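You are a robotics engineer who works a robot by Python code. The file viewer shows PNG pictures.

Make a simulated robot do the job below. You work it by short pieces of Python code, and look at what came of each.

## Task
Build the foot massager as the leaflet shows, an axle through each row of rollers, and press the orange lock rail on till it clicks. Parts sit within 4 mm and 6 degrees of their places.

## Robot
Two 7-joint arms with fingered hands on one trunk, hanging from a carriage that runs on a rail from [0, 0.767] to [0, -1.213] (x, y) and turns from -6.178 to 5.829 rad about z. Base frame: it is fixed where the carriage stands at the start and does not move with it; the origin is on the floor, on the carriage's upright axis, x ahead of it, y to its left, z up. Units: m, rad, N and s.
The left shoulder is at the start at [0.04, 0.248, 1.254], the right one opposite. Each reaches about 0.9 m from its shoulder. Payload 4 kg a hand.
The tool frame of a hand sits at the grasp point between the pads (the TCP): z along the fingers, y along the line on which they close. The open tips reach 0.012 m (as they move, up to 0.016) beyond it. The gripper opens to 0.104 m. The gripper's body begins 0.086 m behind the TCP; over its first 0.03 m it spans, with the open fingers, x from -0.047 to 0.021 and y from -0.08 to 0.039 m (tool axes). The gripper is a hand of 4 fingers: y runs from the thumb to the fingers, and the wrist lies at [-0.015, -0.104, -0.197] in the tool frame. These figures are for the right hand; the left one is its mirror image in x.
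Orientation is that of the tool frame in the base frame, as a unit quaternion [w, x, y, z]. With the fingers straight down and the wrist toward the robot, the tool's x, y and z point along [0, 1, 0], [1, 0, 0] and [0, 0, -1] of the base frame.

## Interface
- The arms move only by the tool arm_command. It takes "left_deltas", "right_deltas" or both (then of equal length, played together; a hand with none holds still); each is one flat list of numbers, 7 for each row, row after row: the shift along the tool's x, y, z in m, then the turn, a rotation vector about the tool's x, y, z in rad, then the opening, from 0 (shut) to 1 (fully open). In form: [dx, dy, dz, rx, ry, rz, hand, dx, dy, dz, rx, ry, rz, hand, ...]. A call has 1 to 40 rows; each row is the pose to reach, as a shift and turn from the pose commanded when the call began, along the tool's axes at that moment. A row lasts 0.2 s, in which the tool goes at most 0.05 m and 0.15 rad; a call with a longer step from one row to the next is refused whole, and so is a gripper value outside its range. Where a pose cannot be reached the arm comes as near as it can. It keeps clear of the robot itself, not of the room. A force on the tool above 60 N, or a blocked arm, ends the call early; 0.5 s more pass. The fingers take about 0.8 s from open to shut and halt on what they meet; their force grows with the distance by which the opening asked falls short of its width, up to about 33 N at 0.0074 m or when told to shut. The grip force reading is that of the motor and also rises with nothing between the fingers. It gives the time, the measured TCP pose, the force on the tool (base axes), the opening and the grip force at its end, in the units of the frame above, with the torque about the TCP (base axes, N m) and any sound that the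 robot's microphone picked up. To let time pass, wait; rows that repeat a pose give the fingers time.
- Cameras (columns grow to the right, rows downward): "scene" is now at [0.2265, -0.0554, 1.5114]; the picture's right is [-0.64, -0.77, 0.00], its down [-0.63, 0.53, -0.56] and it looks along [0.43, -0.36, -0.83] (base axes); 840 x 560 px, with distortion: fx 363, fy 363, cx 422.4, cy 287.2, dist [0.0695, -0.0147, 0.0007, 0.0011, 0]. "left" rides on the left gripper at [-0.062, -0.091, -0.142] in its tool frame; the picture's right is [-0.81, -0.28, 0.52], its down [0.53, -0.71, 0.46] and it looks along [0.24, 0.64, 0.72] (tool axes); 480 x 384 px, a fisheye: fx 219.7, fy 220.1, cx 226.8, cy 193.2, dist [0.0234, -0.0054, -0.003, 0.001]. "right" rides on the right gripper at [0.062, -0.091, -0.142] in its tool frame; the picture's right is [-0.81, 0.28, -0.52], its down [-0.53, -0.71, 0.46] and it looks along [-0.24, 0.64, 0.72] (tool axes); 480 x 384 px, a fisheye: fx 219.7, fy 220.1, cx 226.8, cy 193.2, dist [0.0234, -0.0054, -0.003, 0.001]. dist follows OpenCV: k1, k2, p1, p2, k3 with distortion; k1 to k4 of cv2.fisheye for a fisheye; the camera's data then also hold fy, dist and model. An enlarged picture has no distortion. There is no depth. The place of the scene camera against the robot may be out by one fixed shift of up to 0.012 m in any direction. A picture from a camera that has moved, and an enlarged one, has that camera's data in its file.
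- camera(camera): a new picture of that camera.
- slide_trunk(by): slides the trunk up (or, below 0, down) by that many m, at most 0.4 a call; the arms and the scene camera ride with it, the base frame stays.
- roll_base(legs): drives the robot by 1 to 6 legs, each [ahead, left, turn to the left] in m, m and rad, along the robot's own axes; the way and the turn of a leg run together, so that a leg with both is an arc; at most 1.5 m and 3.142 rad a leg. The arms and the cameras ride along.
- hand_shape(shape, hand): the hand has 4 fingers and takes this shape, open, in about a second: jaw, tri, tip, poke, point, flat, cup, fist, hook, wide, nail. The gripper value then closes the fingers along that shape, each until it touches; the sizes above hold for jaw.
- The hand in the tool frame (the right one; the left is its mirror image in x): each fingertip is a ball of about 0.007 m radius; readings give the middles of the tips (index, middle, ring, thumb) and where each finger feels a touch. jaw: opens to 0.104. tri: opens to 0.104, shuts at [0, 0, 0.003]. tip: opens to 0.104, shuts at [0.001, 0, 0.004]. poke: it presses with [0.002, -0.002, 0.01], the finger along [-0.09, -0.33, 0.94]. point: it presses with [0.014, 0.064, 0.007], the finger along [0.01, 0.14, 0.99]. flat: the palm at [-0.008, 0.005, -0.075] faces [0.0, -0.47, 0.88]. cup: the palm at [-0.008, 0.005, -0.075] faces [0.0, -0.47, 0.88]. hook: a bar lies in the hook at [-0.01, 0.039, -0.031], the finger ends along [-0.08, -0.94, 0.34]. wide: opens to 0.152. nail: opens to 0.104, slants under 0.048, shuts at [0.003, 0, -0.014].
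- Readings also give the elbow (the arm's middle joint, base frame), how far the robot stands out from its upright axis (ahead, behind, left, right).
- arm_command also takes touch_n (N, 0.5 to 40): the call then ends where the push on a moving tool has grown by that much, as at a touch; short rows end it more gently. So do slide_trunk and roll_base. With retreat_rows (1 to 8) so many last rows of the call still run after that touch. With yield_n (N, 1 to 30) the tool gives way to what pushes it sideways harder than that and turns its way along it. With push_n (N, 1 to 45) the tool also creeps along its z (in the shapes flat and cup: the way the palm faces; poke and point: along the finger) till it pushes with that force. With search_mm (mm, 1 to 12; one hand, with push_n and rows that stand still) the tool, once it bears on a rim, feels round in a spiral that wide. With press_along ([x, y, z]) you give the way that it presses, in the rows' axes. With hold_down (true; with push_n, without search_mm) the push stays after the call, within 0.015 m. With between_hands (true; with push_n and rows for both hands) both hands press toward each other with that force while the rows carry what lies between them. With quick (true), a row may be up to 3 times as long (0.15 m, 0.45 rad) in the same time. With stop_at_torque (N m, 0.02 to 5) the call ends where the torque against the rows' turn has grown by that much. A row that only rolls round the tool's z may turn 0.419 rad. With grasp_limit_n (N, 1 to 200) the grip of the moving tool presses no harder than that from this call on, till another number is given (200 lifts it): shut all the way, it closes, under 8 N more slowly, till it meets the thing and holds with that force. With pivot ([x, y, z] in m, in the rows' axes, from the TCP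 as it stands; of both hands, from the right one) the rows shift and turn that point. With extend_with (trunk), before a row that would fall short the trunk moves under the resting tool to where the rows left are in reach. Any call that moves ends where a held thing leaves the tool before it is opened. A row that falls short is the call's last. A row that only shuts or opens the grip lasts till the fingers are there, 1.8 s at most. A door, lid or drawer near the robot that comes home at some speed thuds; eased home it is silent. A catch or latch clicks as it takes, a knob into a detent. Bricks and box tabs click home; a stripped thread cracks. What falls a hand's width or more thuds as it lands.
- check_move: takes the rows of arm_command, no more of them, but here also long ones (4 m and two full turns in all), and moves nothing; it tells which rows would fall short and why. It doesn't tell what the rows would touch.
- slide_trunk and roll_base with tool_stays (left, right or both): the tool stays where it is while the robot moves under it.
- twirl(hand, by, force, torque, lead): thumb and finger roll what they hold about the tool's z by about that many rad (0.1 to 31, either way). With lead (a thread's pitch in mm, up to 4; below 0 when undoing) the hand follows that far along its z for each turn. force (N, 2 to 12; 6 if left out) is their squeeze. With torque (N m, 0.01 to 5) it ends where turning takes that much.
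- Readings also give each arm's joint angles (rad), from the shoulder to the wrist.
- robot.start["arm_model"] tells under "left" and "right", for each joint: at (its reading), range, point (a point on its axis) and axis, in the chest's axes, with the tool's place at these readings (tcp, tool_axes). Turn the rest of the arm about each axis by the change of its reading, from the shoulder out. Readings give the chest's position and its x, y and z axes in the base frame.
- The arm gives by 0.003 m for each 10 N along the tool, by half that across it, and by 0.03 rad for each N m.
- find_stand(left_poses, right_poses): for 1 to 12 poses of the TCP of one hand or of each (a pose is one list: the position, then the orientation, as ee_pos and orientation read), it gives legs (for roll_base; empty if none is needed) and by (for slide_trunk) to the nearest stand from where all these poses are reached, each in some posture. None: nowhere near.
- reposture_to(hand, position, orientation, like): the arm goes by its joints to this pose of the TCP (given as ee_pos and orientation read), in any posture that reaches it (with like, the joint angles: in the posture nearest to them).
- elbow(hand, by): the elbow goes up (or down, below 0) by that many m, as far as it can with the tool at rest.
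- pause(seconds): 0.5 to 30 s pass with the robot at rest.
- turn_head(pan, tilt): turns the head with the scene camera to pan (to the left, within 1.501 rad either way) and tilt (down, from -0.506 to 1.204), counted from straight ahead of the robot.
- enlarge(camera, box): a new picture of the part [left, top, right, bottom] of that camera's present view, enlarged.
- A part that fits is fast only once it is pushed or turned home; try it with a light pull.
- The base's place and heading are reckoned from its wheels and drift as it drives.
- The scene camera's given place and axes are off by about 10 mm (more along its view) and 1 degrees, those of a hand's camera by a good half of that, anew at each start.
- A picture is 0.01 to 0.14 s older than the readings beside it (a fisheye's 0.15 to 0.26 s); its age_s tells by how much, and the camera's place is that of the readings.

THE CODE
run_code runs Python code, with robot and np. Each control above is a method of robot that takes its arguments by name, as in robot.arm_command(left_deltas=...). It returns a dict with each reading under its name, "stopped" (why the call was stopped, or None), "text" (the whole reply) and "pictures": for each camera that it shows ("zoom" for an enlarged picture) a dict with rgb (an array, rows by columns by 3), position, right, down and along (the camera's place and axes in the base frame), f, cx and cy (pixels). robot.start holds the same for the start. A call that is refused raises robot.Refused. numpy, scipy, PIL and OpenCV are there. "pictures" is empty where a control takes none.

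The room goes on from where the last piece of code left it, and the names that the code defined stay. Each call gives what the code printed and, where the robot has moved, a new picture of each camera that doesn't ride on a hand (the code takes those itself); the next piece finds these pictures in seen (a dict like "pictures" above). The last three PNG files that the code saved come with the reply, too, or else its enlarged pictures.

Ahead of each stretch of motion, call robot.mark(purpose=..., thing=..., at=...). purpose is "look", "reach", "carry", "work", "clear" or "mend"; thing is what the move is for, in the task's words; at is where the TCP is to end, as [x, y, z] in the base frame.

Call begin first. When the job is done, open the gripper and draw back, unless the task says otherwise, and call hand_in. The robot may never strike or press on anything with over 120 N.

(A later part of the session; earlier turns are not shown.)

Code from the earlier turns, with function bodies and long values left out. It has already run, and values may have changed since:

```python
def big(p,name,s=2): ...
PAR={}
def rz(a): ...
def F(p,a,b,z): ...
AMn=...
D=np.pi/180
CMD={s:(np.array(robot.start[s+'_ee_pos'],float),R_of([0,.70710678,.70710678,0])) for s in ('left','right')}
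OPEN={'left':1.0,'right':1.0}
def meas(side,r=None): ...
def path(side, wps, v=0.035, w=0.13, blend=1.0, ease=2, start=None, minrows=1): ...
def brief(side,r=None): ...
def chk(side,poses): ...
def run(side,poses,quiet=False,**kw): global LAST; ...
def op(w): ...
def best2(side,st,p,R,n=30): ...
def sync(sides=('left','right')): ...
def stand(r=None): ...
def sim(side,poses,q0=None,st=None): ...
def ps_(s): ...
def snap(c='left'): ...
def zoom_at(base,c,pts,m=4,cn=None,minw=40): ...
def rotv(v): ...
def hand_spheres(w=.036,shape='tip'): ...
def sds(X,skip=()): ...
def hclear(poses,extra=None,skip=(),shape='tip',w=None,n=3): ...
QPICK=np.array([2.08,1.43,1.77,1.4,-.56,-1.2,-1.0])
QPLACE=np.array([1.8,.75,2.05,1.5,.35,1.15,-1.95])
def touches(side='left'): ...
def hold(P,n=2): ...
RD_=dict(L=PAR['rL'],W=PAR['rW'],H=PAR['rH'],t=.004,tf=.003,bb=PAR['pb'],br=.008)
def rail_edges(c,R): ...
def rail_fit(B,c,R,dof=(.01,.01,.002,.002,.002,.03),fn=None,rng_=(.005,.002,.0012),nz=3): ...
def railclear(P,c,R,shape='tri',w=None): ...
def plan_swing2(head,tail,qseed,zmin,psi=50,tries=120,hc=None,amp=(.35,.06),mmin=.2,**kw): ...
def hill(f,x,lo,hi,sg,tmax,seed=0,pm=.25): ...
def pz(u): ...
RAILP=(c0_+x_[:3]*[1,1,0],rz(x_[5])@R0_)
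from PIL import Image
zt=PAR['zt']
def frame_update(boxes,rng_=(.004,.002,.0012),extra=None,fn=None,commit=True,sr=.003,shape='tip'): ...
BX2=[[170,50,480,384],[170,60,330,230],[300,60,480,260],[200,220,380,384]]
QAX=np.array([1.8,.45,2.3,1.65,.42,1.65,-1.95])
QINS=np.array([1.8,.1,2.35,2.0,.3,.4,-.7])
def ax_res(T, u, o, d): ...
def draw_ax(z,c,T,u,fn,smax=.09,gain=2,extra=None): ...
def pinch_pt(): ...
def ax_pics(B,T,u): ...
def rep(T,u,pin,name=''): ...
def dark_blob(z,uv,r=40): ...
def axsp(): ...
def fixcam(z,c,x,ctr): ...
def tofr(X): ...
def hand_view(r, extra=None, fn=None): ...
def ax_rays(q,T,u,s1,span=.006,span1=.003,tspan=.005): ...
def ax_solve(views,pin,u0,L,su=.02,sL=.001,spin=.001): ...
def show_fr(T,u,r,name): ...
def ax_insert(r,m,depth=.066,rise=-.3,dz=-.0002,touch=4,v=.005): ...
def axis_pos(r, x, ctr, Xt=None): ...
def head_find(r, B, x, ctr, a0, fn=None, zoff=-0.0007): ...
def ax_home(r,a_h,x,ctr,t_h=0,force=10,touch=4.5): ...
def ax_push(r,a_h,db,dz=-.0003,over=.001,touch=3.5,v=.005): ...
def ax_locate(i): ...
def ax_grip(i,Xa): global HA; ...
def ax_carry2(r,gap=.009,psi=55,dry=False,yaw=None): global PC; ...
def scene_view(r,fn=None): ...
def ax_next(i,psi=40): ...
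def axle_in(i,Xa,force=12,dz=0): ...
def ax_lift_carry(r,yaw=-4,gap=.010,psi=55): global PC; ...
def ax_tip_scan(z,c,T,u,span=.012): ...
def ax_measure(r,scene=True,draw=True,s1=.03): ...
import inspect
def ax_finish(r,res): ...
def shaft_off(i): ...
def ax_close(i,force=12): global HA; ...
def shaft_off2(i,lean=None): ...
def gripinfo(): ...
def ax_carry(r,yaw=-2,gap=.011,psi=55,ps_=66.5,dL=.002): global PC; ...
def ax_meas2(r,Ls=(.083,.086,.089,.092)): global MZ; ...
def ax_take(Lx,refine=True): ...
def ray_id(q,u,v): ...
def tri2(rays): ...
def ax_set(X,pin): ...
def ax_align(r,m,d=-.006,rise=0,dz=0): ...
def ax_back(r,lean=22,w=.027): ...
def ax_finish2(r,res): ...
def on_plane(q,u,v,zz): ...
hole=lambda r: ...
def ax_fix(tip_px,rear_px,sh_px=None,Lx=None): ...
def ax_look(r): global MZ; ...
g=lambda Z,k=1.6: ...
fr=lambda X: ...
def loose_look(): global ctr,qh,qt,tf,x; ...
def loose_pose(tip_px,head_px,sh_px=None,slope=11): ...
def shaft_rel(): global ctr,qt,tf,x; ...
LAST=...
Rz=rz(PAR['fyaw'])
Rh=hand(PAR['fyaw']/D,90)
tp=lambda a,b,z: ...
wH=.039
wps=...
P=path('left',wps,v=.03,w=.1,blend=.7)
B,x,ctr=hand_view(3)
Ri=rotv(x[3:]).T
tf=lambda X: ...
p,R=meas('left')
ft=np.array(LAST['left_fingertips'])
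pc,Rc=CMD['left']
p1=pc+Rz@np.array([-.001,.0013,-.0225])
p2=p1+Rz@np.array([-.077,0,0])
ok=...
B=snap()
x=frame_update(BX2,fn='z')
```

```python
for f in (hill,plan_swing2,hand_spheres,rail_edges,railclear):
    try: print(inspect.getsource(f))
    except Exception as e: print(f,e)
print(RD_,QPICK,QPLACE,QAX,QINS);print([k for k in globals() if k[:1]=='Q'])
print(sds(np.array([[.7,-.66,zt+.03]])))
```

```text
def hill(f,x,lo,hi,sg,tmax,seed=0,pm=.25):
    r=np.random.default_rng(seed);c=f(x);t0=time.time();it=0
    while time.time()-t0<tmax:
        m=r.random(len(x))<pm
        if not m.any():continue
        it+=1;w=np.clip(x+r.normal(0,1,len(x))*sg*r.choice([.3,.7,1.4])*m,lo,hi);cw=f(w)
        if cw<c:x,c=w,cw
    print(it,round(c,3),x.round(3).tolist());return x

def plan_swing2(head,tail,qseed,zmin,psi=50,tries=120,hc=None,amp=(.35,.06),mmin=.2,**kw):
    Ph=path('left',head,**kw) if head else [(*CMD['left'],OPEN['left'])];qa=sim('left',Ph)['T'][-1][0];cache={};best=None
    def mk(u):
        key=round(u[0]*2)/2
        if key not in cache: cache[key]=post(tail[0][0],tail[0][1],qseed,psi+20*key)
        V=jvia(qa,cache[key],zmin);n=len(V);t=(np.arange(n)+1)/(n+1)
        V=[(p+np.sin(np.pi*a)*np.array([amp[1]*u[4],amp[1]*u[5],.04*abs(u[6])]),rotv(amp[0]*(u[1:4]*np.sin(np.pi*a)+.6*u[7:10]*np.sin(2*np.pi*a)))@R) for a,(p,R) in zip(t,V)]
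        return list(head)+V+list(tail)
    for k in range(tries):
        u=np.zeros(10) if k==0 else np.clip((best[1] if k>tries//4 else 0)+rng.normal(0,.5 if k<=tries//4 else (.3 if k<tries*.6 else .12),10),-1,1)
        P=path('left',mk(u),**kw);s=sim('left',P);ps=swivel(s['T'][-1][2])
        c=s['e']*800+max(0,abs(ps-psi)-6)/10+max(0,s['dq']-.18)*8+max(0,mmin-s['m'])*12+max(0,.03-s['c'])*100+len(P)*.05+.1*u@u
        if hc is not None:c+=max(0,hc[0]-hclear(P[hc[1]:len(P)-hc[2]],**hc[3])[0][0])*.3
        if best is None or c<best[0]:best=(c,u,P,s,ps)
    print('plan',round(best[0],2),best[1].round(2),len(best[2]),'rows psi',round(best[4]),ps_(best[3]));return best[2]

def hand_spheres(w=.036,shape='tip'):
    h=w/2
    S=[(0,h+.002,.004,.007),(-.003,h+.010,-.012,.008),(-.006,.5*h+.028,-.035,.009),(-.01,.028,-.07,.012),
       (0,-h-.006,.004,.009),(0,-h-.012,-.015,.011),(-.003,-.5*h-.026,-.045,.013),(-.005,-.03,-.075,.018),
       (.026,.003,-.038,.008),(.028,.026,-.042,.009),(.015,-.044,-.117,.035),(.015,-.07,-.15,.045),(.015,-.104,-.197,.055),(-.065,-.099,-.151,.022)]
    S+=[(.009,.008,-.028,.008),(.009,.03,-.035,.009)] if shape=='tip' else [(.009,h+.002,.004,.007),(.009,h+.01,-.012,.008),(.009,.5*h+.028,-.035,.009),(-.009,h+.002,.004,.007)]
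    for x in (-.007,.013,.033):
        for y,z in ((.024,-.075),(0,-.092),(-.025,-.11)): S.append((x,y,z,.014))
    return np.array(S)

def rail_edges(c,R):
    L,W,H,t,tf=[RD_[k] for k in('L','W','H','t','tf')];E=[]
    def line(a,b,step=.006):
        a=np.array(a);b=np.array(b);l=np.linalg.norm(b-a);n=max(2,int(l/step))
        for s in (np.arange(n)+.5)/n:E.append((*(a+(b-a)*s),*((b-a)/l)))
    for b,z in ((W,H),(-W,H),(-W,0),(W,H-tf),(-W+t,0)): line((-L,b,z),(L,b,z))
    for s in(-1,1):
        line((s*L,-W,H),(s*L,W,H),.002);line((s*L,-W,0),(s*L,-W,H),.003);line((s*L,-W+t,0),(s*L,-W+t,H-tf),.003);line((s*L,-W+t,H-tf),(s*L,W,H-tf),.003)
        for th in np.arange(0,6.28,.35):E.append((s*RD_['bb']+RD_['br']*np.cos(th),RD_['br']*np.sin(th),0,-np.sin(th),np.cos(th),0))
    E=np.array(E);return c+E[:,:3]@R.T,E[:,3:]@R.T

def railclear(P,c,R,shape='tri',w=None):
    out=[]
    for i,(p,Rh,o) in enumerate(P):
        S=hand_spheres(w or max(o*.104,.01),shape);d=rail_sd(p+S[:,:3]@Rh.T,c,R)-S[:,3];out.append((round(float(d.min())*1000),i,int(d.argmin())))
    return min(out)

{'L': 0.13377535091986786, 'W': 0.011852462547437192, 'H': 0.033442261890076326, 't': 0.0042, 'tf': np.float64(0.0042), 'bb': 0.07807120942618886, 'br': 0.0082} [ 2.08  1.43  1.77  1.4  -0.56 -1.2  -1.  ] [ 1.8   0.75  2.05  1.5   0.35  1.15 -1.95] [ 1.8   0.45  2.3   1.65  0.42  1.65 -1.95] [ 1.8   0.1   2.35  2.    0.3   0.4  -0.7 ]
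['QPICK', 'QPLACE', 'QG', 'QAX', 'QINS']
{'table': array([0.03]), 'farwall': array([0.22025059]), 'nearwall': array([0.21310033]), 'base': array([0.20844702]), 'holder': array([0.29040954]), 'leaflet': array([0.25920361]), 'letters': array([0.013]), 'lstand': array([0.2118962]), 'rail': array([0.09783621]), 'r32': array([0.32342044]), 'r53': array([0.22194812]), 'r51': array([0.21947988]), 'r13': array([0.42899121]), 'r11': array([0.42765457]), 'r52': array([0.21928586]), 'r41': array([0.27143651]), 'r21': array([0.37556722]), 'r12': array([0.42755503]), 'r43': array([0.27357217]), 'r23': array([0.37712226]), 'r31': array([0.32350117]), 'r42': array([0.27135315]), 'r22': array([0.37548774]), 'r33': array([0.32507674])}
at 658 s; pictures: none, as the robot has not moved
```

```python
c0,R0=RAILP;H_=RD_['H'];W_=RD_['W']
R1=np.array([[-1.,0,0],[0,-1,0],[0,0,1]]);c1=np.array([.714,-.492,zt])
RT1=np.array([[-1.,0,0],[0,0,-1],[0,-1,0]])     # tool axes in the rail's frame, plate pinch
PP1=np.array([0,.0045,H_-.0021]);B3=np.array([0,-.0005,.003])
def plate(c,R,tilt=6):   # hand lags the rail by tilt
    Rt=R@rotv(np.array([tilt*D,0,0]))@RT1;return c+R@PP1-Rt@B3,Rt
print(plate(c0,R0)[1].round(2),plate(c1,R1)[1].round(2))
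for lag in (6,10,14,18):
    pu,Ru=plate(c1,R1,lag);print(lag,[hclear([(pu,Ru,0)],shape='tri',w=w_,skip=('rail',),n=2) for w_ in (.004,.018)],hclear([(pu+[0,-.025,.003],Ru,0)],shape='tri',w=.018,skip=('rail',),n=2))
RT2=np.array([[1.,0,0],[0,1,0],[0,0,-1]]);RT2[:,0]=np.cross(RT2[:,1],RT2[:,2])
def top(c,R,dz=0): Rt=R@RT2;return c+R@np.array([0,0,H_-.0021+dz])-Rt@B3,Rt
R2=rz(PAR['fyaw']-90*D);c2=F(PAR,-.0868,0,PAR['Hb']+.0107)
poses=dict(G1=plate(c0,R0),U=plate(c1,R1,12),G2=top(c1,R1),P=top(c2,R2))
for k,v in poses.items():print(k,v[0].round(3),v[1][:,1].round(2),v[1][:,2].round(2))
st0=stand();print(st0)
for yc in (-.265,-.45,-.6,-.75,-.86):
    for zc in (1.16,):
        st=(yc,st0[1],zc);print('---',st)
        for k,v in poses.items():
            o=best2('left',st,*v,n=25);print(k,o[:1])
```

```text
[[ 1.   -0.03 -0.  ]
 [-0.03 -0.99 -0.1 ]
 [ 0.    0.1  -0.99]] [[ 1.    0.    0.  ]
 [ 0.   -0.1   0.99]
 [ 0.   -0.99 -0.1 ]]
6 [[(-3, 'table', 0, 2), (32, 'letters', 0, 19)], [(-7, 'table', 0, 2), (32, 'letters', 0, 19)]] [(-4, 'table', 0, 2), (14, 'letters', 0, 18)]
10 [[(0, 'table', 0, 2), (36, 'letters', 0, 19)], [(-4, 'table', 0, 2), (36, 'letters', 0, 19)]] [(-1, 'table', 0, 2), (14, 'letters', 0, 18)]
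14 [[(3, 'table', 0, 2), (39, 'letters', 0, 18)], [(0, 'table', 0, 2), (39, 'letters', 0, 18)]] [(3, 'table', 0, 2), (16, 'letters', 0, 18)]
18 [[(6, 'table', 0, 2), (40, 'base', 0, 4)], [(3, 'table', 0, 2), (40, 'letters', 0, 18)]] [(6, 'table', 0, 2), (18, 'letters', 0, 18)]
G1 [ 0.715 -0.535  0.77 ] [-0.03 -0.99  0.1 ] [-0.   -0.1  -0.99]
U [ 0.714 -0.5    0.782] [ 0.   -0.21 -0.98] [ 0.    0.98 -0.21]
G2 [ 0.714 -0.492  0.785] [ 0. -1.  0.] [ 0.  0. -1.]
P [ 0.618 -0.321  0.808] [1.   0.03 0.  ] [ 0.  0. -1.]
(-0.2646, -1.5456940683711138, 1.1595)
--- (-0.265, -1.5456940683711138, 1.16)
G1 [(0.66, 0.129, array([ 0.13,  1.91, -1.31,  1.5 ,  0.78,  0.55,  0.9 ]), array([ 0.56, -0.29,  1.24]))]
U [(0.44, 0.181, array([1.09, 0.42, 1.69, 0.76, 1.26, 1.57, 1.96]), array([ 0.41, -0.54,  1.02]))]
G2 [(0.61, 0.149, array([-0.46,  0.56,  1.11,  1.58,  1.18, -1.4 , -0.89]), array([ 0.44, -0.19,  0.92]))]
P [(0.12, 0.377, array([-0.67,  2.43, -1.19,  2.39, -0.2 , -0.75, -2.52]), array([ 0.49, -0.44,  1.33]))]
--- (-0.45, -1.5456940683711138, 1.16)
G1 [(0.55, 0.129, array([ 0.41,  2.01, -1.94,  1.53,  0.92,  0.88,  0.6 ]), array([ 0.55, -0.42,  1.26]))]
U [(0.74, 0.175, array([-0.29,  1.78, -0.79,  1.35,  1.83, -1.26, -0.39]), array([ 0.57, -0.51,  1.2 ]))]
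G2 [(0.49, 0.149, array([ 0.32,  2.08, -1.93,  1.58, -2.24, -0.85, -2.51]), array([ 0.55, -0.42,  1.28]))]
P [(0.28, 0.345, array([-0.65,  2.05, -1.69,  2.23, -0.72, -1.09, -2.28]), array([ 0.55, -0.55,  1.26]))]
--- (-0.6, -1.5456940683711138, 1.16)
G1 [(0.38, 0.129, array([1.92, 1.41, 1.91, 1.32, 1.61, 1.63, 0.36]), array([ 0.57, -0.65,  1.16]))]
U [(0.67, 0.18, array([ 0.24,  1.89, -1.59,  1.51,  1.82, -0.98, -0.48]), array([ 0.57, -0.61,  1.23]))]
G2 [(0.47, 0.149, array([2.5 , 1.41, 1.35, 1.34, 1.5 , 1.53, 0.37]), array([ 0.57, -0.63,  1.18]))]
P [(0.32, 0.377, array([-0.4 , -0.08,  2.24,  1.89, -2.42,  1.48,  2.68]), array([ 0.24, -0.49,  0.87]))]
--- (-0.75, -1.5456940683711138, 1.16)
G1 [(0.31, 0.129, array([ 1.72,  1.88,  2.16,  0.82, -1.74, -1.69, -2.69]), array([ 0.55, -0.66,  1.12]))]
U [(0.7, 0.181, array([ 0.03,  1.86, -1.86,  1.46,  2.15, -0.56, -0.78]), array([ 0.57, -0.76,  1.22]))]
G2 [(0.16, 0.149, array([-0.86,  1.26, -2.03,  0.8 ,  1.85,  1.84,  0.48]), array([ 0.55, -0.67,  1.09]))]
P [(0.64, 0.323, array([1.74, 1.93, 1.77, 1.36, 2.21, 1.37, 1.23]), array([ 0.54, -0.64,  1.13]))]
--- (-0.86, -1.5456940683711138, 1.16)
G1 []
U [(0.35, 0.181, array([ 2.61,  1.48,  1.39,  1.28, -0.03,  0.36,  1.56]), array([ 0.57, -0.88,  1.16]))]
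G2 []
P [(0.18, 0.371, array([1.71, 2.39, 1.91, 0.65, 1.96, 1.22, 1.47]), array([ 0.44, -0.64,  1.11]))]
at 658 s; pictures: none, as the robot has not moved
```

```python
print(AMn['left']['rg'].round(2).tolist())
def fam(st,p,R,n=60):
    o=best2('left',st,p,R,n=n);o=[a for a in o if a[2][0]>.9 and a[2][2]>.9];return o
poses['U']=plate(c1+[0,0,.002],R1,16)
for st in [(-.265,st0[1],1.16),(-.48,st0[1],1.16),(-.6,st0[1],1.16),(-.48,st0[1],1.06)]:
    print('---',st)
    for k,v in poses.items():
        o=fam(st,*v);seen_=set();out_=[]
        for a in o:
            key=(a[2][5]>0,a[2][4]>0,a[2][6]>0)
            if key not in seen_: seen_.add(key);out_.append((a[0],a[2].tolist(),float(a[3][2])))
        print(k,out_[:3])
```

```text
[[-1.15, 2.97], [-0.4, 2.57], [-2.57, 2.57], [0.03, 2.51], [-2.86, 2.86], [-2.01, 2.01], [-3.0, 3.0]]
--- (-0.265, -1.5456940683711138, 1.16)
G1 [(0.41, [1.44, 0.55, 2.08, 1.5, 2.27, 1.59, 0.85], 1.11), (0.35, [1.82, 0.75, 2.22, 1.5, -1.25, -1.3, -2.45], 1.2)]
U [(0.55, [1.19, 0.4, 1.82, 0.86, 1.15, 1.46, 1.92], 1.05), (0.5, [1.14, 0.38, 1.73, 0.86, -1.88, -1.51, -1.24], 1.03)]
G2 [(0.47, [2.45, 0.96, 2.1, 1.58, 1.39, 0.87, 0.68], 1.28), (0.15, [1.02, 0.4, 1.83, 1.58, -0.48, -1.86, -1.99], 1.0)]
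P [(0.12, [1.92, 0.48, 2.11, 2.39, 2.75, 0.9, 1.25], 1.24), (0.12, [1.71, 0.37, 2.13, 2.39, -0.43, -0.98, -1.66], 1.19)]
--- (-0.48, -1.5456940683711138, 1.16)
G1 [(0.45, [2.51, 1.21, 1.69, 1.5, 1.44, 1.29, 0.41], 1.23), (0.29, [1.72, 1.1, 2.09, 1.5, -1.34, -1.6, -2.71], 1.16)]
U [(0.72, [0.98, 0.34, 1.83, 1.44, -1.66, -1.29, -1.79], 0.99), (0.71, [0.97, 0.34, 1.82, 1.44, 1.49, 1.3, 1.35], 0.99), (0.29, [2.66, 1.2, 2.28, 1.44, 2.1, -0.98, -0.5], 1.24)]
G2 [(0.58, [2.11, 1.15, 1.82, 1.55, 1.6, 1.43, 0.42], 1.21), (0.28, [2.32, 1.17, 1.71, 1.55, -1.63, -1.34, -2.72], 1.22)]
P [(0.34, [2.15, 1.17, 1.63, 2.18, -0.73, -1.22, -2.15], 1.21), (0.34, [2.25, 1.17, 1.56, 2.18, 2.4, 1.2, 0.97], 1.22)]
--- (-0.6, -1.5456940683711138, 1.16)
G1 [(0.3, [1.51, 1.37, 2.21, 1.32, 1.72, 1.7, 0.36], 1.14), (0.23, [1.34, 1.34, 2.32, 1.32, -1.36, -1.75, -2.77], 1.13)]
U [(0.58, [0.93, 0.48, 1.99, 1.54, 1.56, 1.14, 1.1], 0.99), (0.46, [2.26, 1.07, 2.11, 1.54, -0.46, 0.57, 2.2], 1.23), (0.37, [1.6, 0.8, 2.19, 1.54, -2.46, -0.62, -1.72], 1.15)]
G2 [(0.41, [2.07, 1.41, 1.7, 1.34, 1.59, 1.59, 0.36], 1.17), (0.11, [2.85, 1.38, 1.08, 1.34, -1.72, -1.47, -2.77], 1.2)]
P [(0.62, [1.8, 1.49, 1.78, 1.89, -0.81, -1.39, -2.03], 1.15), (0.34, [1.33, 1.47, 2.22, 1.89, 2.36, 1.42, 1.14], 1.14)]
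--- (-0.48, -1.5456940683711138, 1.06)
G1 [(0.51, [2.42, 0.99, 1.57, 1.64, 1.49, 1.5, 0.48], 1.17), (0.29, [1.99, 0.97, 1.72, 1.64, -1.43, -1.72, -2.66], 1.12)]
U [(0.77, [1.29, 0.37, 1.76, 1.6, 1.22, 1.24, 1.24], 0.97), (0.73, [1.25, 0.36, 1.74, 1.6, -1.87, -1.27, -1.91], 0.96), (0.45, [2.39, 0.77, 2.11, 1.6, -0.37, 0.83, 2.2], 1.21)]
G2 [(0.52, [2.42, 0.97, 1.48, 1.66, 1.45, 1.49, 0.49], 1.18), (0.03, [1.48, 0.93, 1.8, 1.66, -1.17, -1.98, -2.58], 1.04)]
P [(0.23, [1.42, 0.98, 1.84, 2.28, 2.37, 1.61, 1.43], 1.03), (0.23, [1.16, 0.93, 1.99, 2.28, -0.68, -1.71, -1.6], 0.98)]
at 658 s; pictures: none, as the robot has not moved
```

```python
def rail_route(start,lag=16):
    p0,Ra=start;pg,Rg=plate(c0,R0);out={}
    mid=[(p0+(pg+[0,0,.07]-p0)*k+[0,0,.01*np.sin(np.pi*k)],rz(np.pi*k*.99)@Ra) for k in (.25,.5,.75)]
    out['go']=path('left',mid+[(pg+[0,0,.06],Rg),(pg,Rg)],start=(p0,Ra,.4))
    wp=[]
    for k in (.0,.25,.5,.75,1):
        th=k*(90-lag+6);Rr=rotv(np.array([1,0,0])*th*D)@R0;Rr=rz(k*1.75*D)@Rr;foot=(1-k)*(c0+R0@[0,-W_,0])+k*(c1+R1@[0,-W_,0])+[0,0,.008*(1-k**3)];wp.append(plate(foot-Rr@[0,-W_,0],Rr))
    out['tip']=path('left',wp,start=(pg,Rg,0));pu,Ru=wp[-1];p2,Rg2=top(c1,R1)
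    out['re']=path('left',[(pu+[0,-.025,.004],Ru),(pu+[0,-.03,.05],rotv(np.array([-.5,0,0]))@Ru),(p2+[0,0,.045],Rg2),(p2,Rg2)],start=(pu,Ru,0))
    p3,R3=top(c2,R2);out['pl']=path('left',[(p2+[0,0,.07],Rg2),((p2+p3)/2+[0,0,.07],rz(np.pi/4)@Rg2),(p3+[0,0,.04],R3),(p3,R3)],start=(p2,Rg2,0))
    out['press']=path('left',[(p3+[0,.078,0],R3),(p3+[0,-.078,0],R3)],start=(p3,R3,0))
    return out
pc,Rc=CMD['left'];pl=pc+[.01,0,.075];ql=sim('left',path('left',[(pl,Rc)]))['T'][-1][0]
for yc in (-.265,-.38,-.45,-.52,-.6):
    for zc in (1.16,1.08):
        st=(yc,st0[1],zc);ps=pl+[0,yc-st0[0],zc-st0[2]];q=ql
        if zc<1.15: ps=ps+[0,0,.06];q=sim('left',path('left',[(pl+[0,0,.06],Rc)]))['T'][-1][0]
        rr=rail_route((ps,Rc));row=[]
        for k,P in rr.items():
            s=sim('left',P,q0=q,st=st);q=s['T'][-1][0];row.append(f"{k} e{s['e']:.3f} m{s['m']} c{s['c']:.2f} dq{s['dq']} el{s['el'][2]}")
        print(yc,zc,' | '.join(row))
print(rr['tip'][-1][1].round(2))
```

```text
-0.265 1.16 go e0.000 m0.31 c0.10 dq0.11 el1.24 | tip e0.000 m0.33 c0.11 dq0.14 el1.08 | re e0.000 m0.44 c0.11 dq0.15 el1.26 | pl e0.000 m0.0 c0.15 dq0.12 el1.31 | press e0.000 m0.0 c0.35 dq0.21 el1.27
-0.265 1.08 go e0.000 m0.3 c0.09 dq0.11 el1.2 | tip e0.000 m0.54 c0.11 dq0.11 el1.04 | re e0.000 m0.53 c0.11 dq0.12 el1.22 | pl e0.000 m0.0 c0.15 dq0.11 el1.26 | press e0.000 m0.02 c0.35 dq0.09 el1.28
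-0.38 1.16 go e0.000 m0.44 c0.07 dq0.11 el1.24 | tip e0.000 m0.48 c0.11 dq0.13 el1.09 | re e0.000 m0.5 c0.11 dq0.14 el1.26 | pl e0.000 m0.14 c0.15 dq0.09 el1.3 | press e0.000 m0.04 c0.35 dq0.1 el1.33
-0.38 1.08 go e0.000 m0.31 c0.07 dq0.1 el1.2 | tip e0.000 m0.66 c0.11 dq0.1 el1.04 | re e0.000 m0.56 c0.11 dq0.11 el1.22 | pl e0.000 m0.07 c0.15 dq0.1 el1.26 | press e0.000 m0.02 c0.35 dq0.09 el1.28
-0.45 1.16 go e0.000 m0.43 c0.06 dq0.1 el1.22 | tip e0.000 m0.46 c0.11 dq0.13 el1.1 | re e0.000 m0.47 c0.11 dq0.13 el1.25 | pl e0.000 m0.24 c0.15 dq0.07 el1.27 | press e0.000 m0.17 c0.34 dq0.08 el1.31
-0.45 1.08 go e0.000 m0.31 c0.06 dq0.1 el1.19 | tip e0.000 m0.59 c0.11 dq0.1 el1.05 | re e0.000 m0.49 c0.11 dq0.11 el1.21 | pl e0.000 m0.17 c0.15 dq0.08 el1.24 | press e0.000 m0.07 c0.34 dq0.09 el1.27
-0.52 1.16 go e0.000 m0.41 c0.06 dq0.1 el1.21 | tip e0.000 m0.42 c0.11 dq0.14 el1.11 | re e0.000 m0.42 c0.11 dq0.14 el1.22 | pl e0.000 m0.32 c0.15 dq0.07 el1.23 | press e0.000 m0.27 c0.30 dq0.09 el1.28
-0.52 1.08 go e0.000 m0.29 c0.06 dq0.1 el1.17 | tip e0.000 m0.49 c0.11 dq0.11 el1.06 | re e0.000 m0.41 c0.11 dq0.12 el1.19 | pl e0.000 m0.32 c0.15 dq0.06 el1.2 | press e0.000 m0.17 c0.30 dq0.1 el1.25
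-0.6 1.16 go e0.000 m0.32 c0.06 dq0.09 el1.17 | tip e0.000 m0.38 c0.11 dq0.15 el1.13 | re e0.000 m0.34 c0.11 dq0.16 el1.19 | pl e0.000 m0.31 c0.15 dq0.07 el1.17 | press e0.000 m0.23 c0.29 dq0.11 el1.24
-0.6 1.08 go e0.000 m0.2 c0.06 dq0.09 el1.14 | tip e0.000 m0.35 c0.11 dq0.12 el1.08 | re e0.000 m0.29 c0.11 dq0.13 el1.16 | pl e0.000 m0.2 c0.15 dq0.07 el1.15 | press e0.000 m0.14 c0.27 dq0.15 el1.22
[[ 1.   -0.02 -0.03]
 [ 0.03 -0.28  0.96]
 [-0.03 -0.96 -0.28]]
at 658 s; pictures: none, as the robot has not moved
```

```python
pc,Rc=CMD['left'];p,R=meas('left');pl=pc+[.014,0,.08]
robot.mark(purpose='clear',thing='frame',at=pl.tolist())
wps=[(pc+[.009,0,.001],Rc,op(.037),.3),(pc+[.012,0,.022],Rc,op(.037),.4),(pl,Rc,op(.05))]
ok=run('left',path('left',wps,v=.03,blend=.6,start=(pc,Rc,op(.036))))
if not ok:
    print(LAST['stopped']);p,R=meas('left');ok=run('left',path('left',[(np.array([pc[0]+.012,p[1],max(p[2]+.005,pc[2]+.022)]),Rc,op(.037),.4),(pl,Rc,op(.05))],v=.03,blend=.6))
x=frame_update(BX2,fn='z')
```

```text
t659.6 stop=None pos=[ 0.6569 -0.3196  0.8724] err=[ 0.4 -1.5 -0.4] rerr=[ 0.  -0.2  0. ] F=[-0.6, 0.0, -0.4] w=0.0491 g=0.0 q=[2.203, 0.428, 2.004, 1.981, 0.152, 0.649, -1.309] el=[0.4149, -0.5325, 1.3147] chest=[-0.0007, -0.2641, 1.1596]
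    ["left joints allow a turn about the tool's z of: [4.363, -6.283]"]
shift [ 0.4 -0.8 -0.1] turn [ 0.08 -0.06  0.09] sd [0.1 0.1 0.2] 455 pts, med 0.11
frame 0.7045 -0.3192 1.55
at 660 s; pictures: scene, z.png
```

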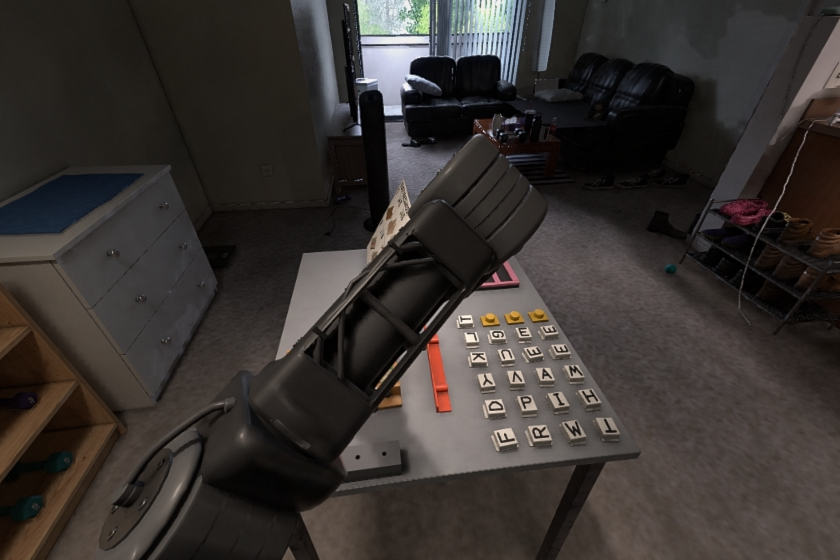

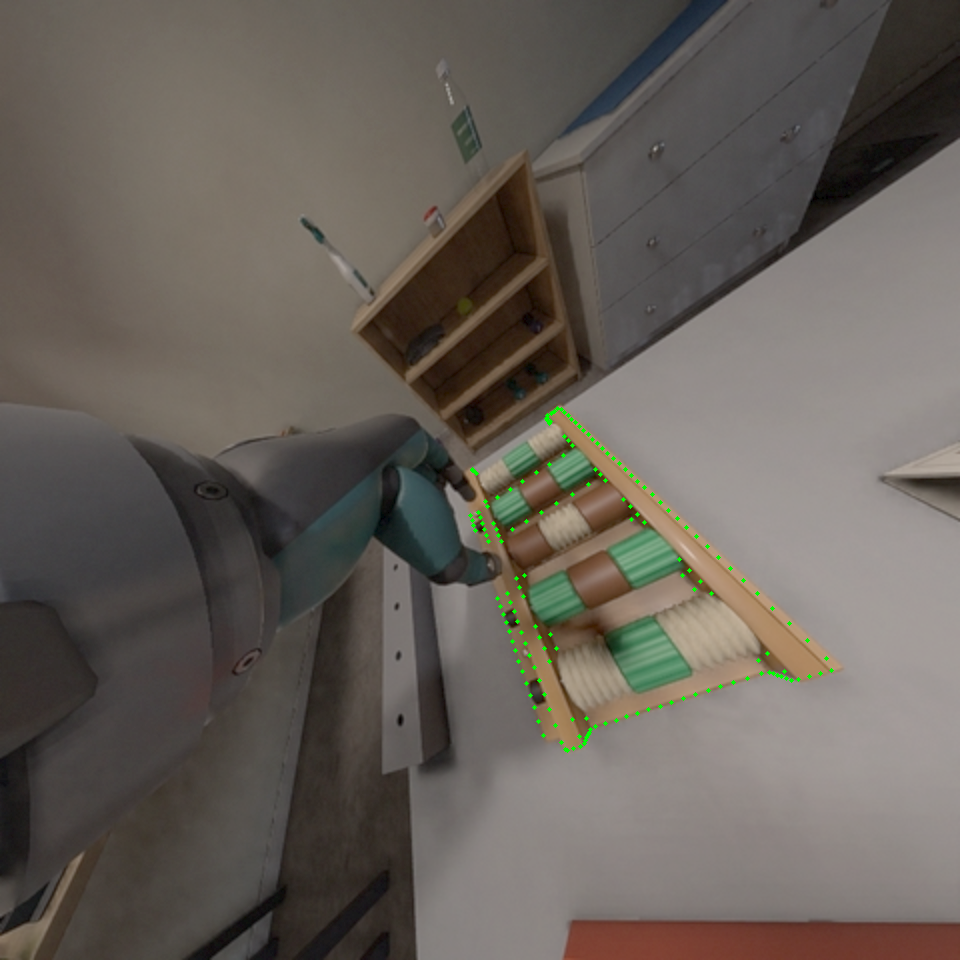

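```python
robot.mark(purpose='reach',thing='orange lock rail',at=plate(c0,R0)[0].tolist())
dy=-.25
LAST=robot.roll_base(legs=[[-dy,.025*dy,0]]);sync();print(LAST['stopped'],stand())
LAST=robot.hand_shape(shape='tri',hand='left');sync();OPEN['left']=1.;brief('left');print(LAST['left_fingertips'])
B=snap(); big(B,'l')
```

```text
None (-0.5147, -1.5430923322475099, 1.1588)
t662.7 stop=None pos=[ 0.657  -0.5693  0.8716] err=[0. 0. 0.] rerr=[0. 0. 0.] F=[0.0, 0.1, 0.6] w=0.0942 g=0.0 q=[2.203, 0.428, 2.004, 1.979, 0.15, 0.651, -1.309] el=[0.4175, -0.7806, 1.314] chest=[-0.0002, -0.5166, 1.1586]
[[-0.0082, 0.0582, 0.0034], [0.0094, 0.0542, 0.0045], [0.0245, -0.0071, -0.0544], [-0.0005, -0.0592, 0.0016]]
at 663 s; pictures: scene, l.png
```

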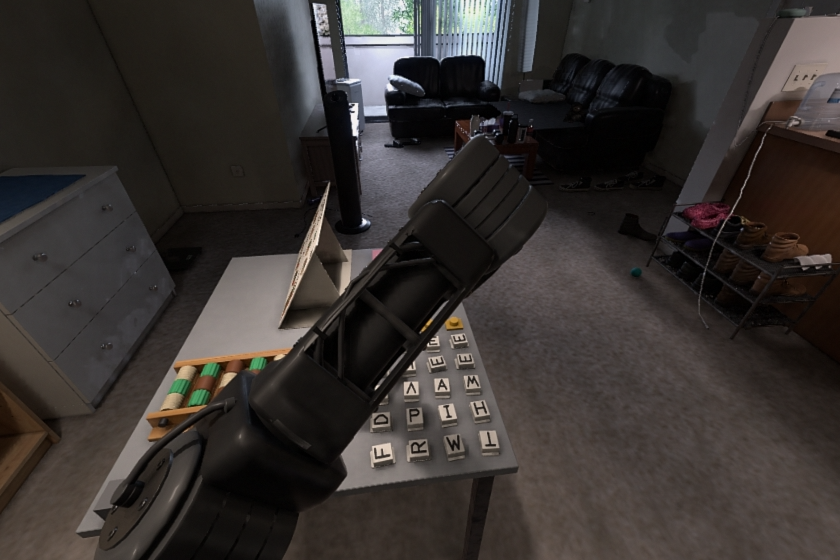

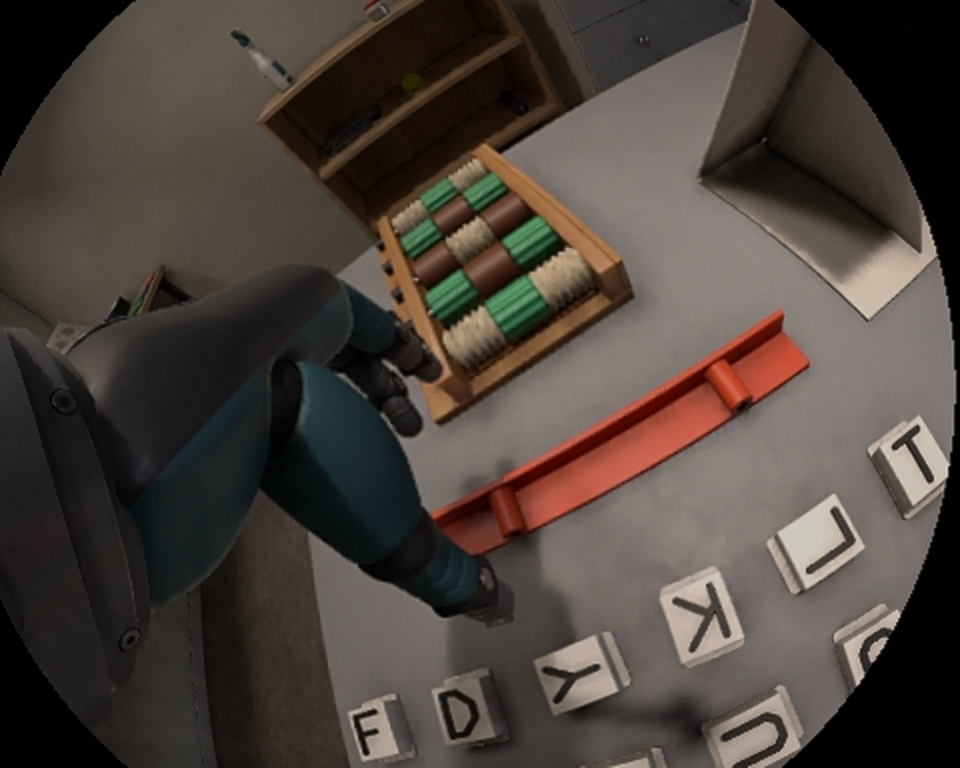

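```python
x=frame_update([[180,60,330,220],[200,110,330,220]],rng_=(.006,.004,.002,.0012),shape='tri')
c0,R0=rail_fit(B,*RAILP,fn='z',rng_=(.008,.005,.002,.0012));c0,R0=rail_fit(B,c0,R0,fn='z');print(c0,R0.round(3));RAILP=(c0,R0)
Z=zoom_at(B,'left',np.array([c0+R0@[-.078+s_*.014,0,zz] for s_ in(-1,1) for zz in (-.004,.034)]),m=4);Image.fromarray(g(Z,1.5)).resize((900,900),Image.LANCZOS).save('z2.png')
```

```text
shift [ 0.2 -0.3  2.6] turn [ 0.08 -0.05 -0.13] sd [0.1 0.3 0.2] 236 pts, med 0.06
frame 0.7047 -0.3195 1.42
rail shift [ 2.3 -1.1  2.2] turn [-0.   -0.01  0.25] sd [0.3 0.3 0.6] 261 0.17
rail shift [-0.2 -0.2  0.5] turn [-0.   -0.   -0.03] sd [0.3 0.3 0.6] 259 0.16
[ 0.71622615 -0.56729518  0.76533837] [[-1.    -0.     0.027]
 [ 0.027  0.     1.   ]
 [-0.     1.    -0.   ]]
at 663 s; pictures: z.png, z2.png
```

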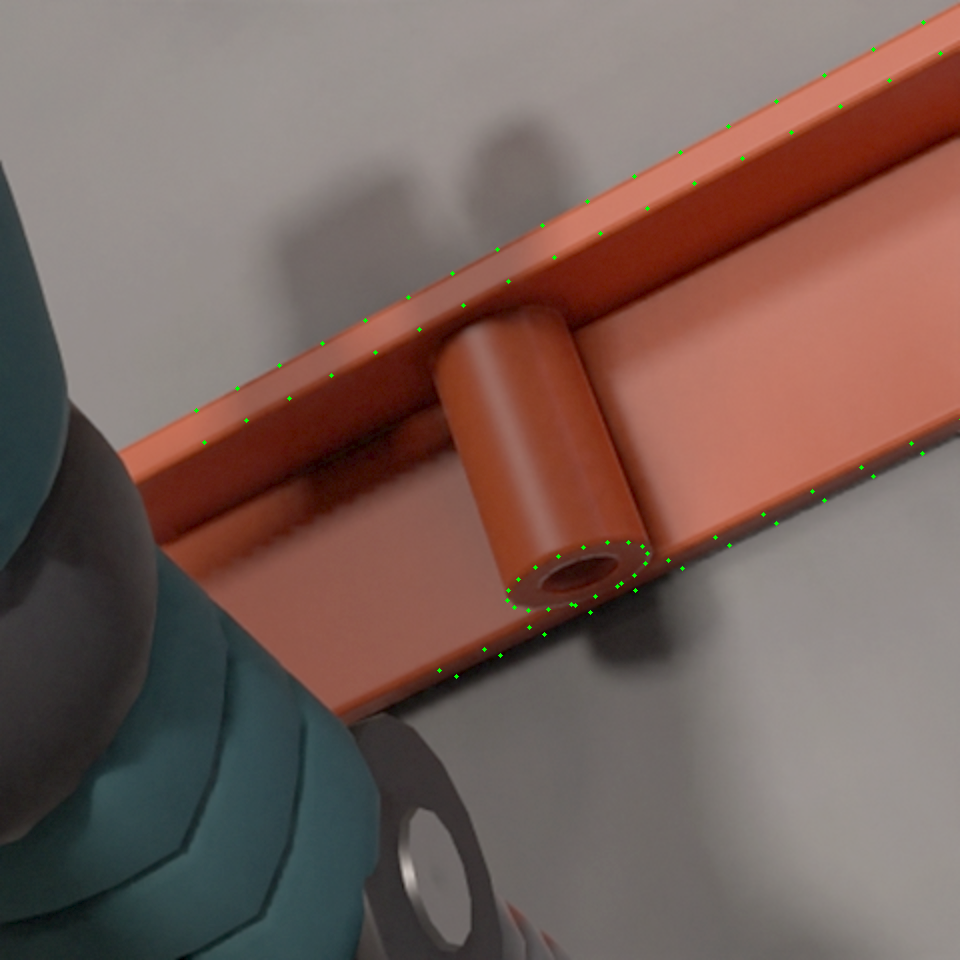

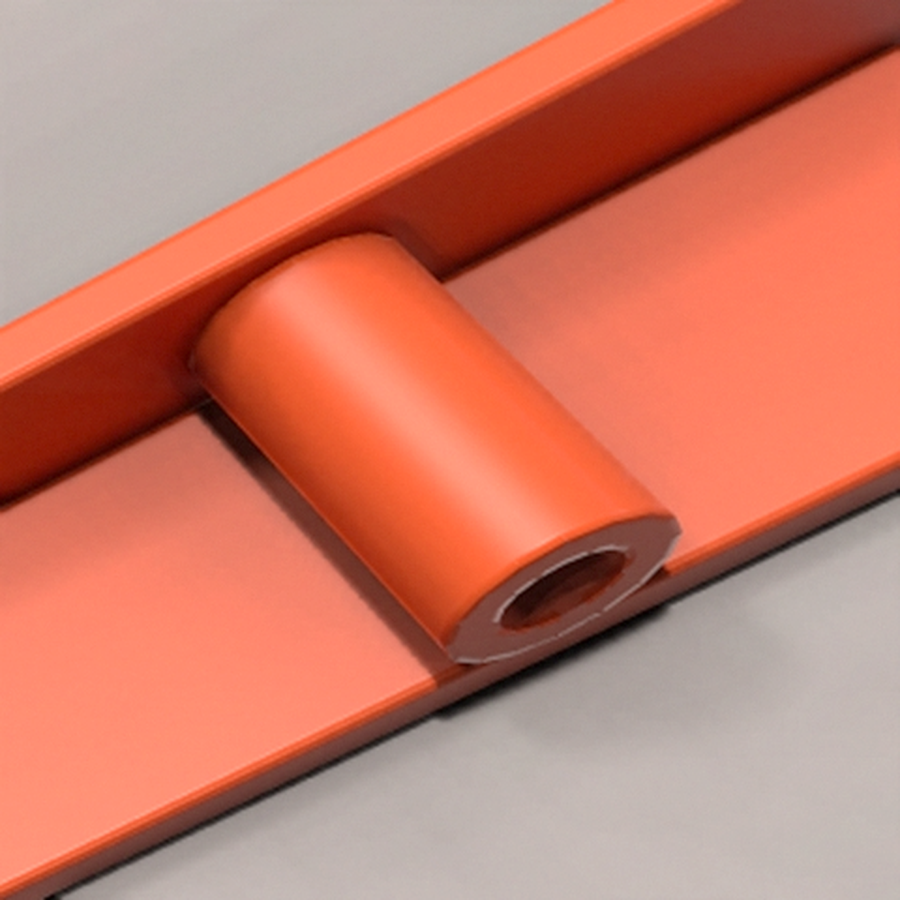

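```python
c0=c0-[0,0,.0027];RAILP=(c0,R0);pc,Rc=CMD['left'];pg,Rg=plate(c0,R0);wG=.028
pre=pg+[0,0,.034]
mid=[(pc+(pre+[0,0,.03]-pc)*k,rz(np.pi*k*.99)@Rc,op(.1+(wG-.1)*min(1,k*1.6))) for k in (.25,.5,.75)]
P=path('left',mid+[(pre+[0,0,.012],Rg,op(wG)),(pre,Rg,op(wG),.4)],v=.03,w=.135);s=sim('left',P);print(len(P),ps_(s),hclear(P,shape='tri',n=4));t=chk('left',P+[(pg,Rg,op(wG))]).split('\n')[0];print(t)
els=np.array([t_[2][3] for t_ in s['T']]);wr=np.array([t_[2][5] for t_ in s['T']]);print(els.max(0).round(2),wr.max(0).round(2))
if 'every' in t:
    ok=run('left',hold(P,1));B=snap();big(B,'l')
```

```text
26 {'e': np.float64(0.0003), 'm': 0.42, 'c': 0.053, 'q': array([2.33, 1.18, 1.67, 1.52, 1.53, 1.48, 0.41]), 'el': array([ 0.56, -0.61,  1.22]), 'dq': 0.09} [(20, 'rail', 25, 4), (38, 'table', 25, 4), (54, 'leaflet', 14, 12), (64, 'base', 25, 4)]
every row is in reach
[ 0.56 -0.61  1.31] [ 0.8  -0.41  1.07]
t668.5 stop=None pos=[ 0.7188 -0.5359  0.8036] err=[ 1.7  0.2 -0.6] rerr=[-0.2  0.   0. ] F=[0.0, -0.2, -0.3] w=0.0261 g=0.1 q=[2.327, 1.182, 1.674, 1.511, 1.527, 1.482, 0.414] el=[0.5662, -0.6119, 1.2227] chest=[-0.0003, -0.5166, 1.1586]
    ["left joints allow a turn about the tool's z of: [6.283, -4.014]"]
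at 669 s; pictures: scene, l.png
```

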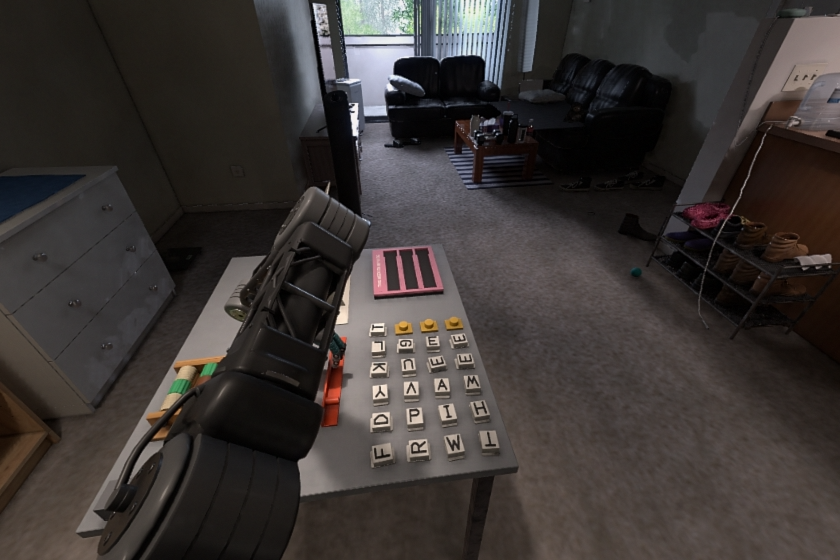

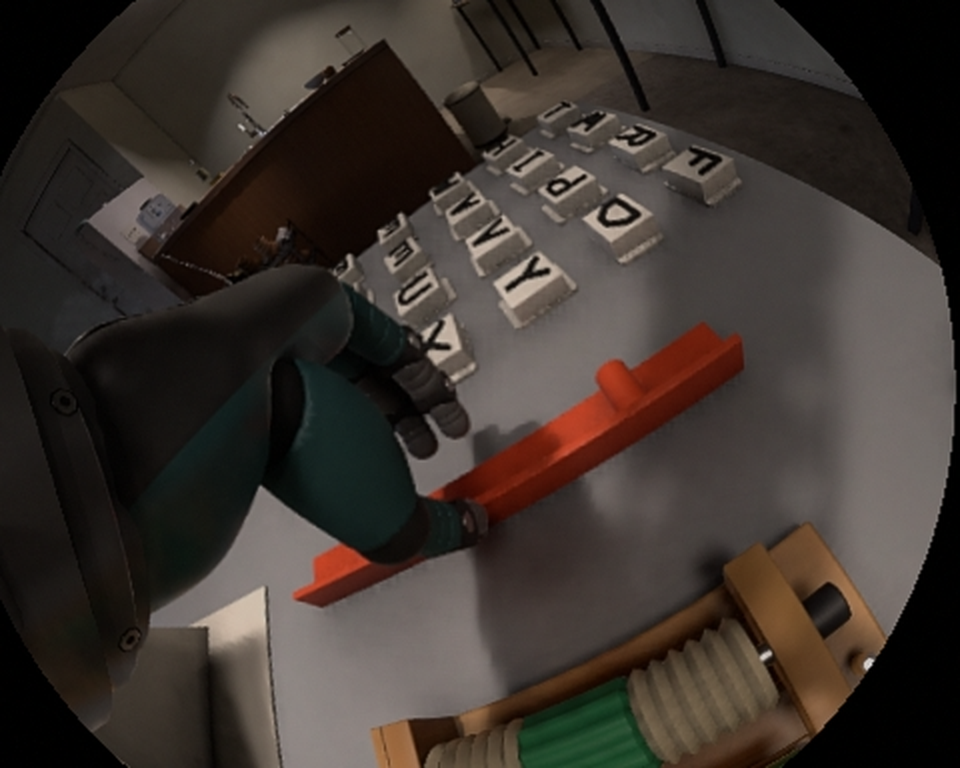

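```python
ca,Ra=rail_fit(B,c0,R0,fn='z',rng_=(.006,.004,.002,.0012),dof=(.01,.01,.004,.002,.002,.03));ca,Ra=rail_fit(B,ca,Ra,fn='z',dof=(.01,.01,.004,.002,.002,.03));print(ca,ca-c0)
x=frame_update([[170,250,460,384],[330,250,460,384]],rng_=(.005,.003,.002,.0012),shape='tri',commit=False)
p,R=meas('left');ft=np.array(LAST['left_fingertips']);print([((Ra.T@(p+R@f-ca))*1000).round(1) for f in ft[[0,1,3]]])
```

```text
rail shift [ 1.8 -0.6  0.1] turn [-0.04  0.02  0.29] sd [0.4 0.5 0.9] 165 0.16
rail shift [ 0.  -0.   0.1] turn [-0.04  0.01 -0.03] sd [0.4 0.5 0.9] 164 0.17
[ 0.71808917 -0.56791673  0.76286383] [ 0.00186301 -0.00062155  0.00022546]
shift [ 1.2 -1.1 -0.3] turn [0.02 0.03 0.11] sd [0.3 0.2 0.4] 132 pts, med 0.07
[array([ 8.5, 39. , 10.9]), array([-9.3, 39.3, 10.8]), array([-0.8, 35.8, 53.8])]
at 669 s; pictures: z.png
```

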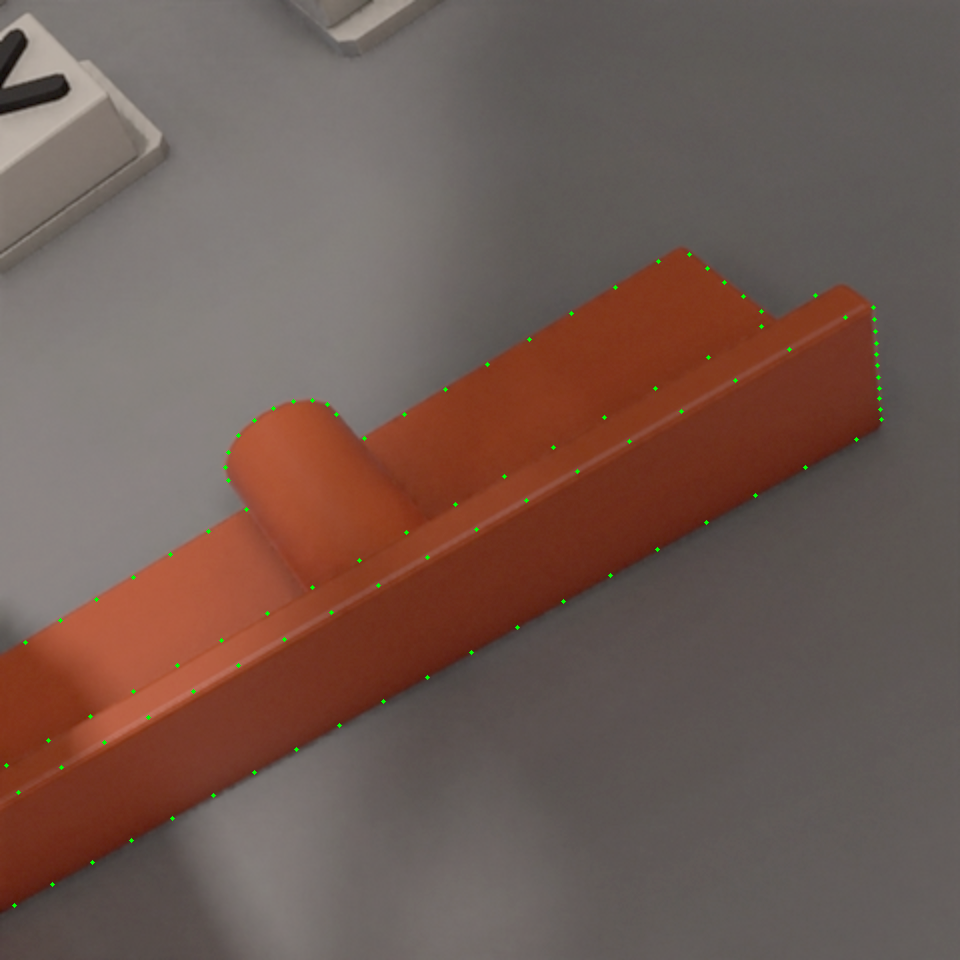

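```python
pc,Rc=CMD['left'];d=Ra@np.array([0,-.0335,-.001])
ok=run('left',hold(path('left',[(pc+d,Rc,op(.024))],v=.007,blend=.6),1),touch_n=3)
p,R=meas('left');B=snap();ca,Ra=rail_fit(B,ca,Ra,dof=(.01,.01,.004,.002,.002,.03));ft=np.array(LAST['left_fingertips']);print([((Ra.T@(p+R@f-ca))*1000).round(1) for f in ft[[0,1,3]]])
if ok:
    pc,Rc=CMD['left'];run('left',[(pc,Rc,0.)]*2,grasp_limit_n=14);print(LAST['left_fingertips']);B=snap();big(B,'l')
```

```text
t670.3 stop=None pos=[ 0.7165 -0.5359  0.7706] err=[-0.5  1.3 -0.1] rerr=[-0.2  0.   0. ] F=[0.3, 0.2, -0.1] w=0.0236 g=0.0 q=[2.334, 1.257, 1.737, 1.456, 1.51, 1.414, 0.4] el=[0.5709, -0.5944, 1.2068] chest=[-0.0003, -0.5165, 1.1586]
    ["left joints allow a turn about the tool's z of: [6.283, -4.014]"]
rail shift [-0.8  1.  -1.5] turn [-0.04  0.    0.08] sd [0.4 0.7 0.9] 134 0.18
[array([ 9.1,  7.7, 12. ]), array([-7.2,  8.1, 10.8]), array([ 1.7,  4.7, 50.8])]
t671.8 stop=None pos=[ 0.7173 -0.5367  0.7703] err=[ 0.3  0.5 -0.4] rerr=[-0.2  0.   0. ] F=[-0.2, -0.3, 0.7] w=0.0 g=13.9 q=[2.334, 1.253, 1.737, 1.461, 1.511, 1.414, 0.396] el=[0.569, -0.594, 1.2039] chest=[-0.0002, -0.5166, 1.1586]
    ['left_touch: [[-0.0086, 0.0003, 0.0036], [0.0096, 0.0016, 0.0025], -, [0.0008, -0.0043, 0.0036]]', "left joints allow a turn about the tool's z of: [6.283, -4.014]"]
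[[-0.0101, 0.0043, 0.004], [0.009, 0.0074, 0.0041], [0.0249, -0.0068, -0.0592], [-0.0006, -0.0085, 0.0029]]
at 672 s; pictures: scene, l.png
```

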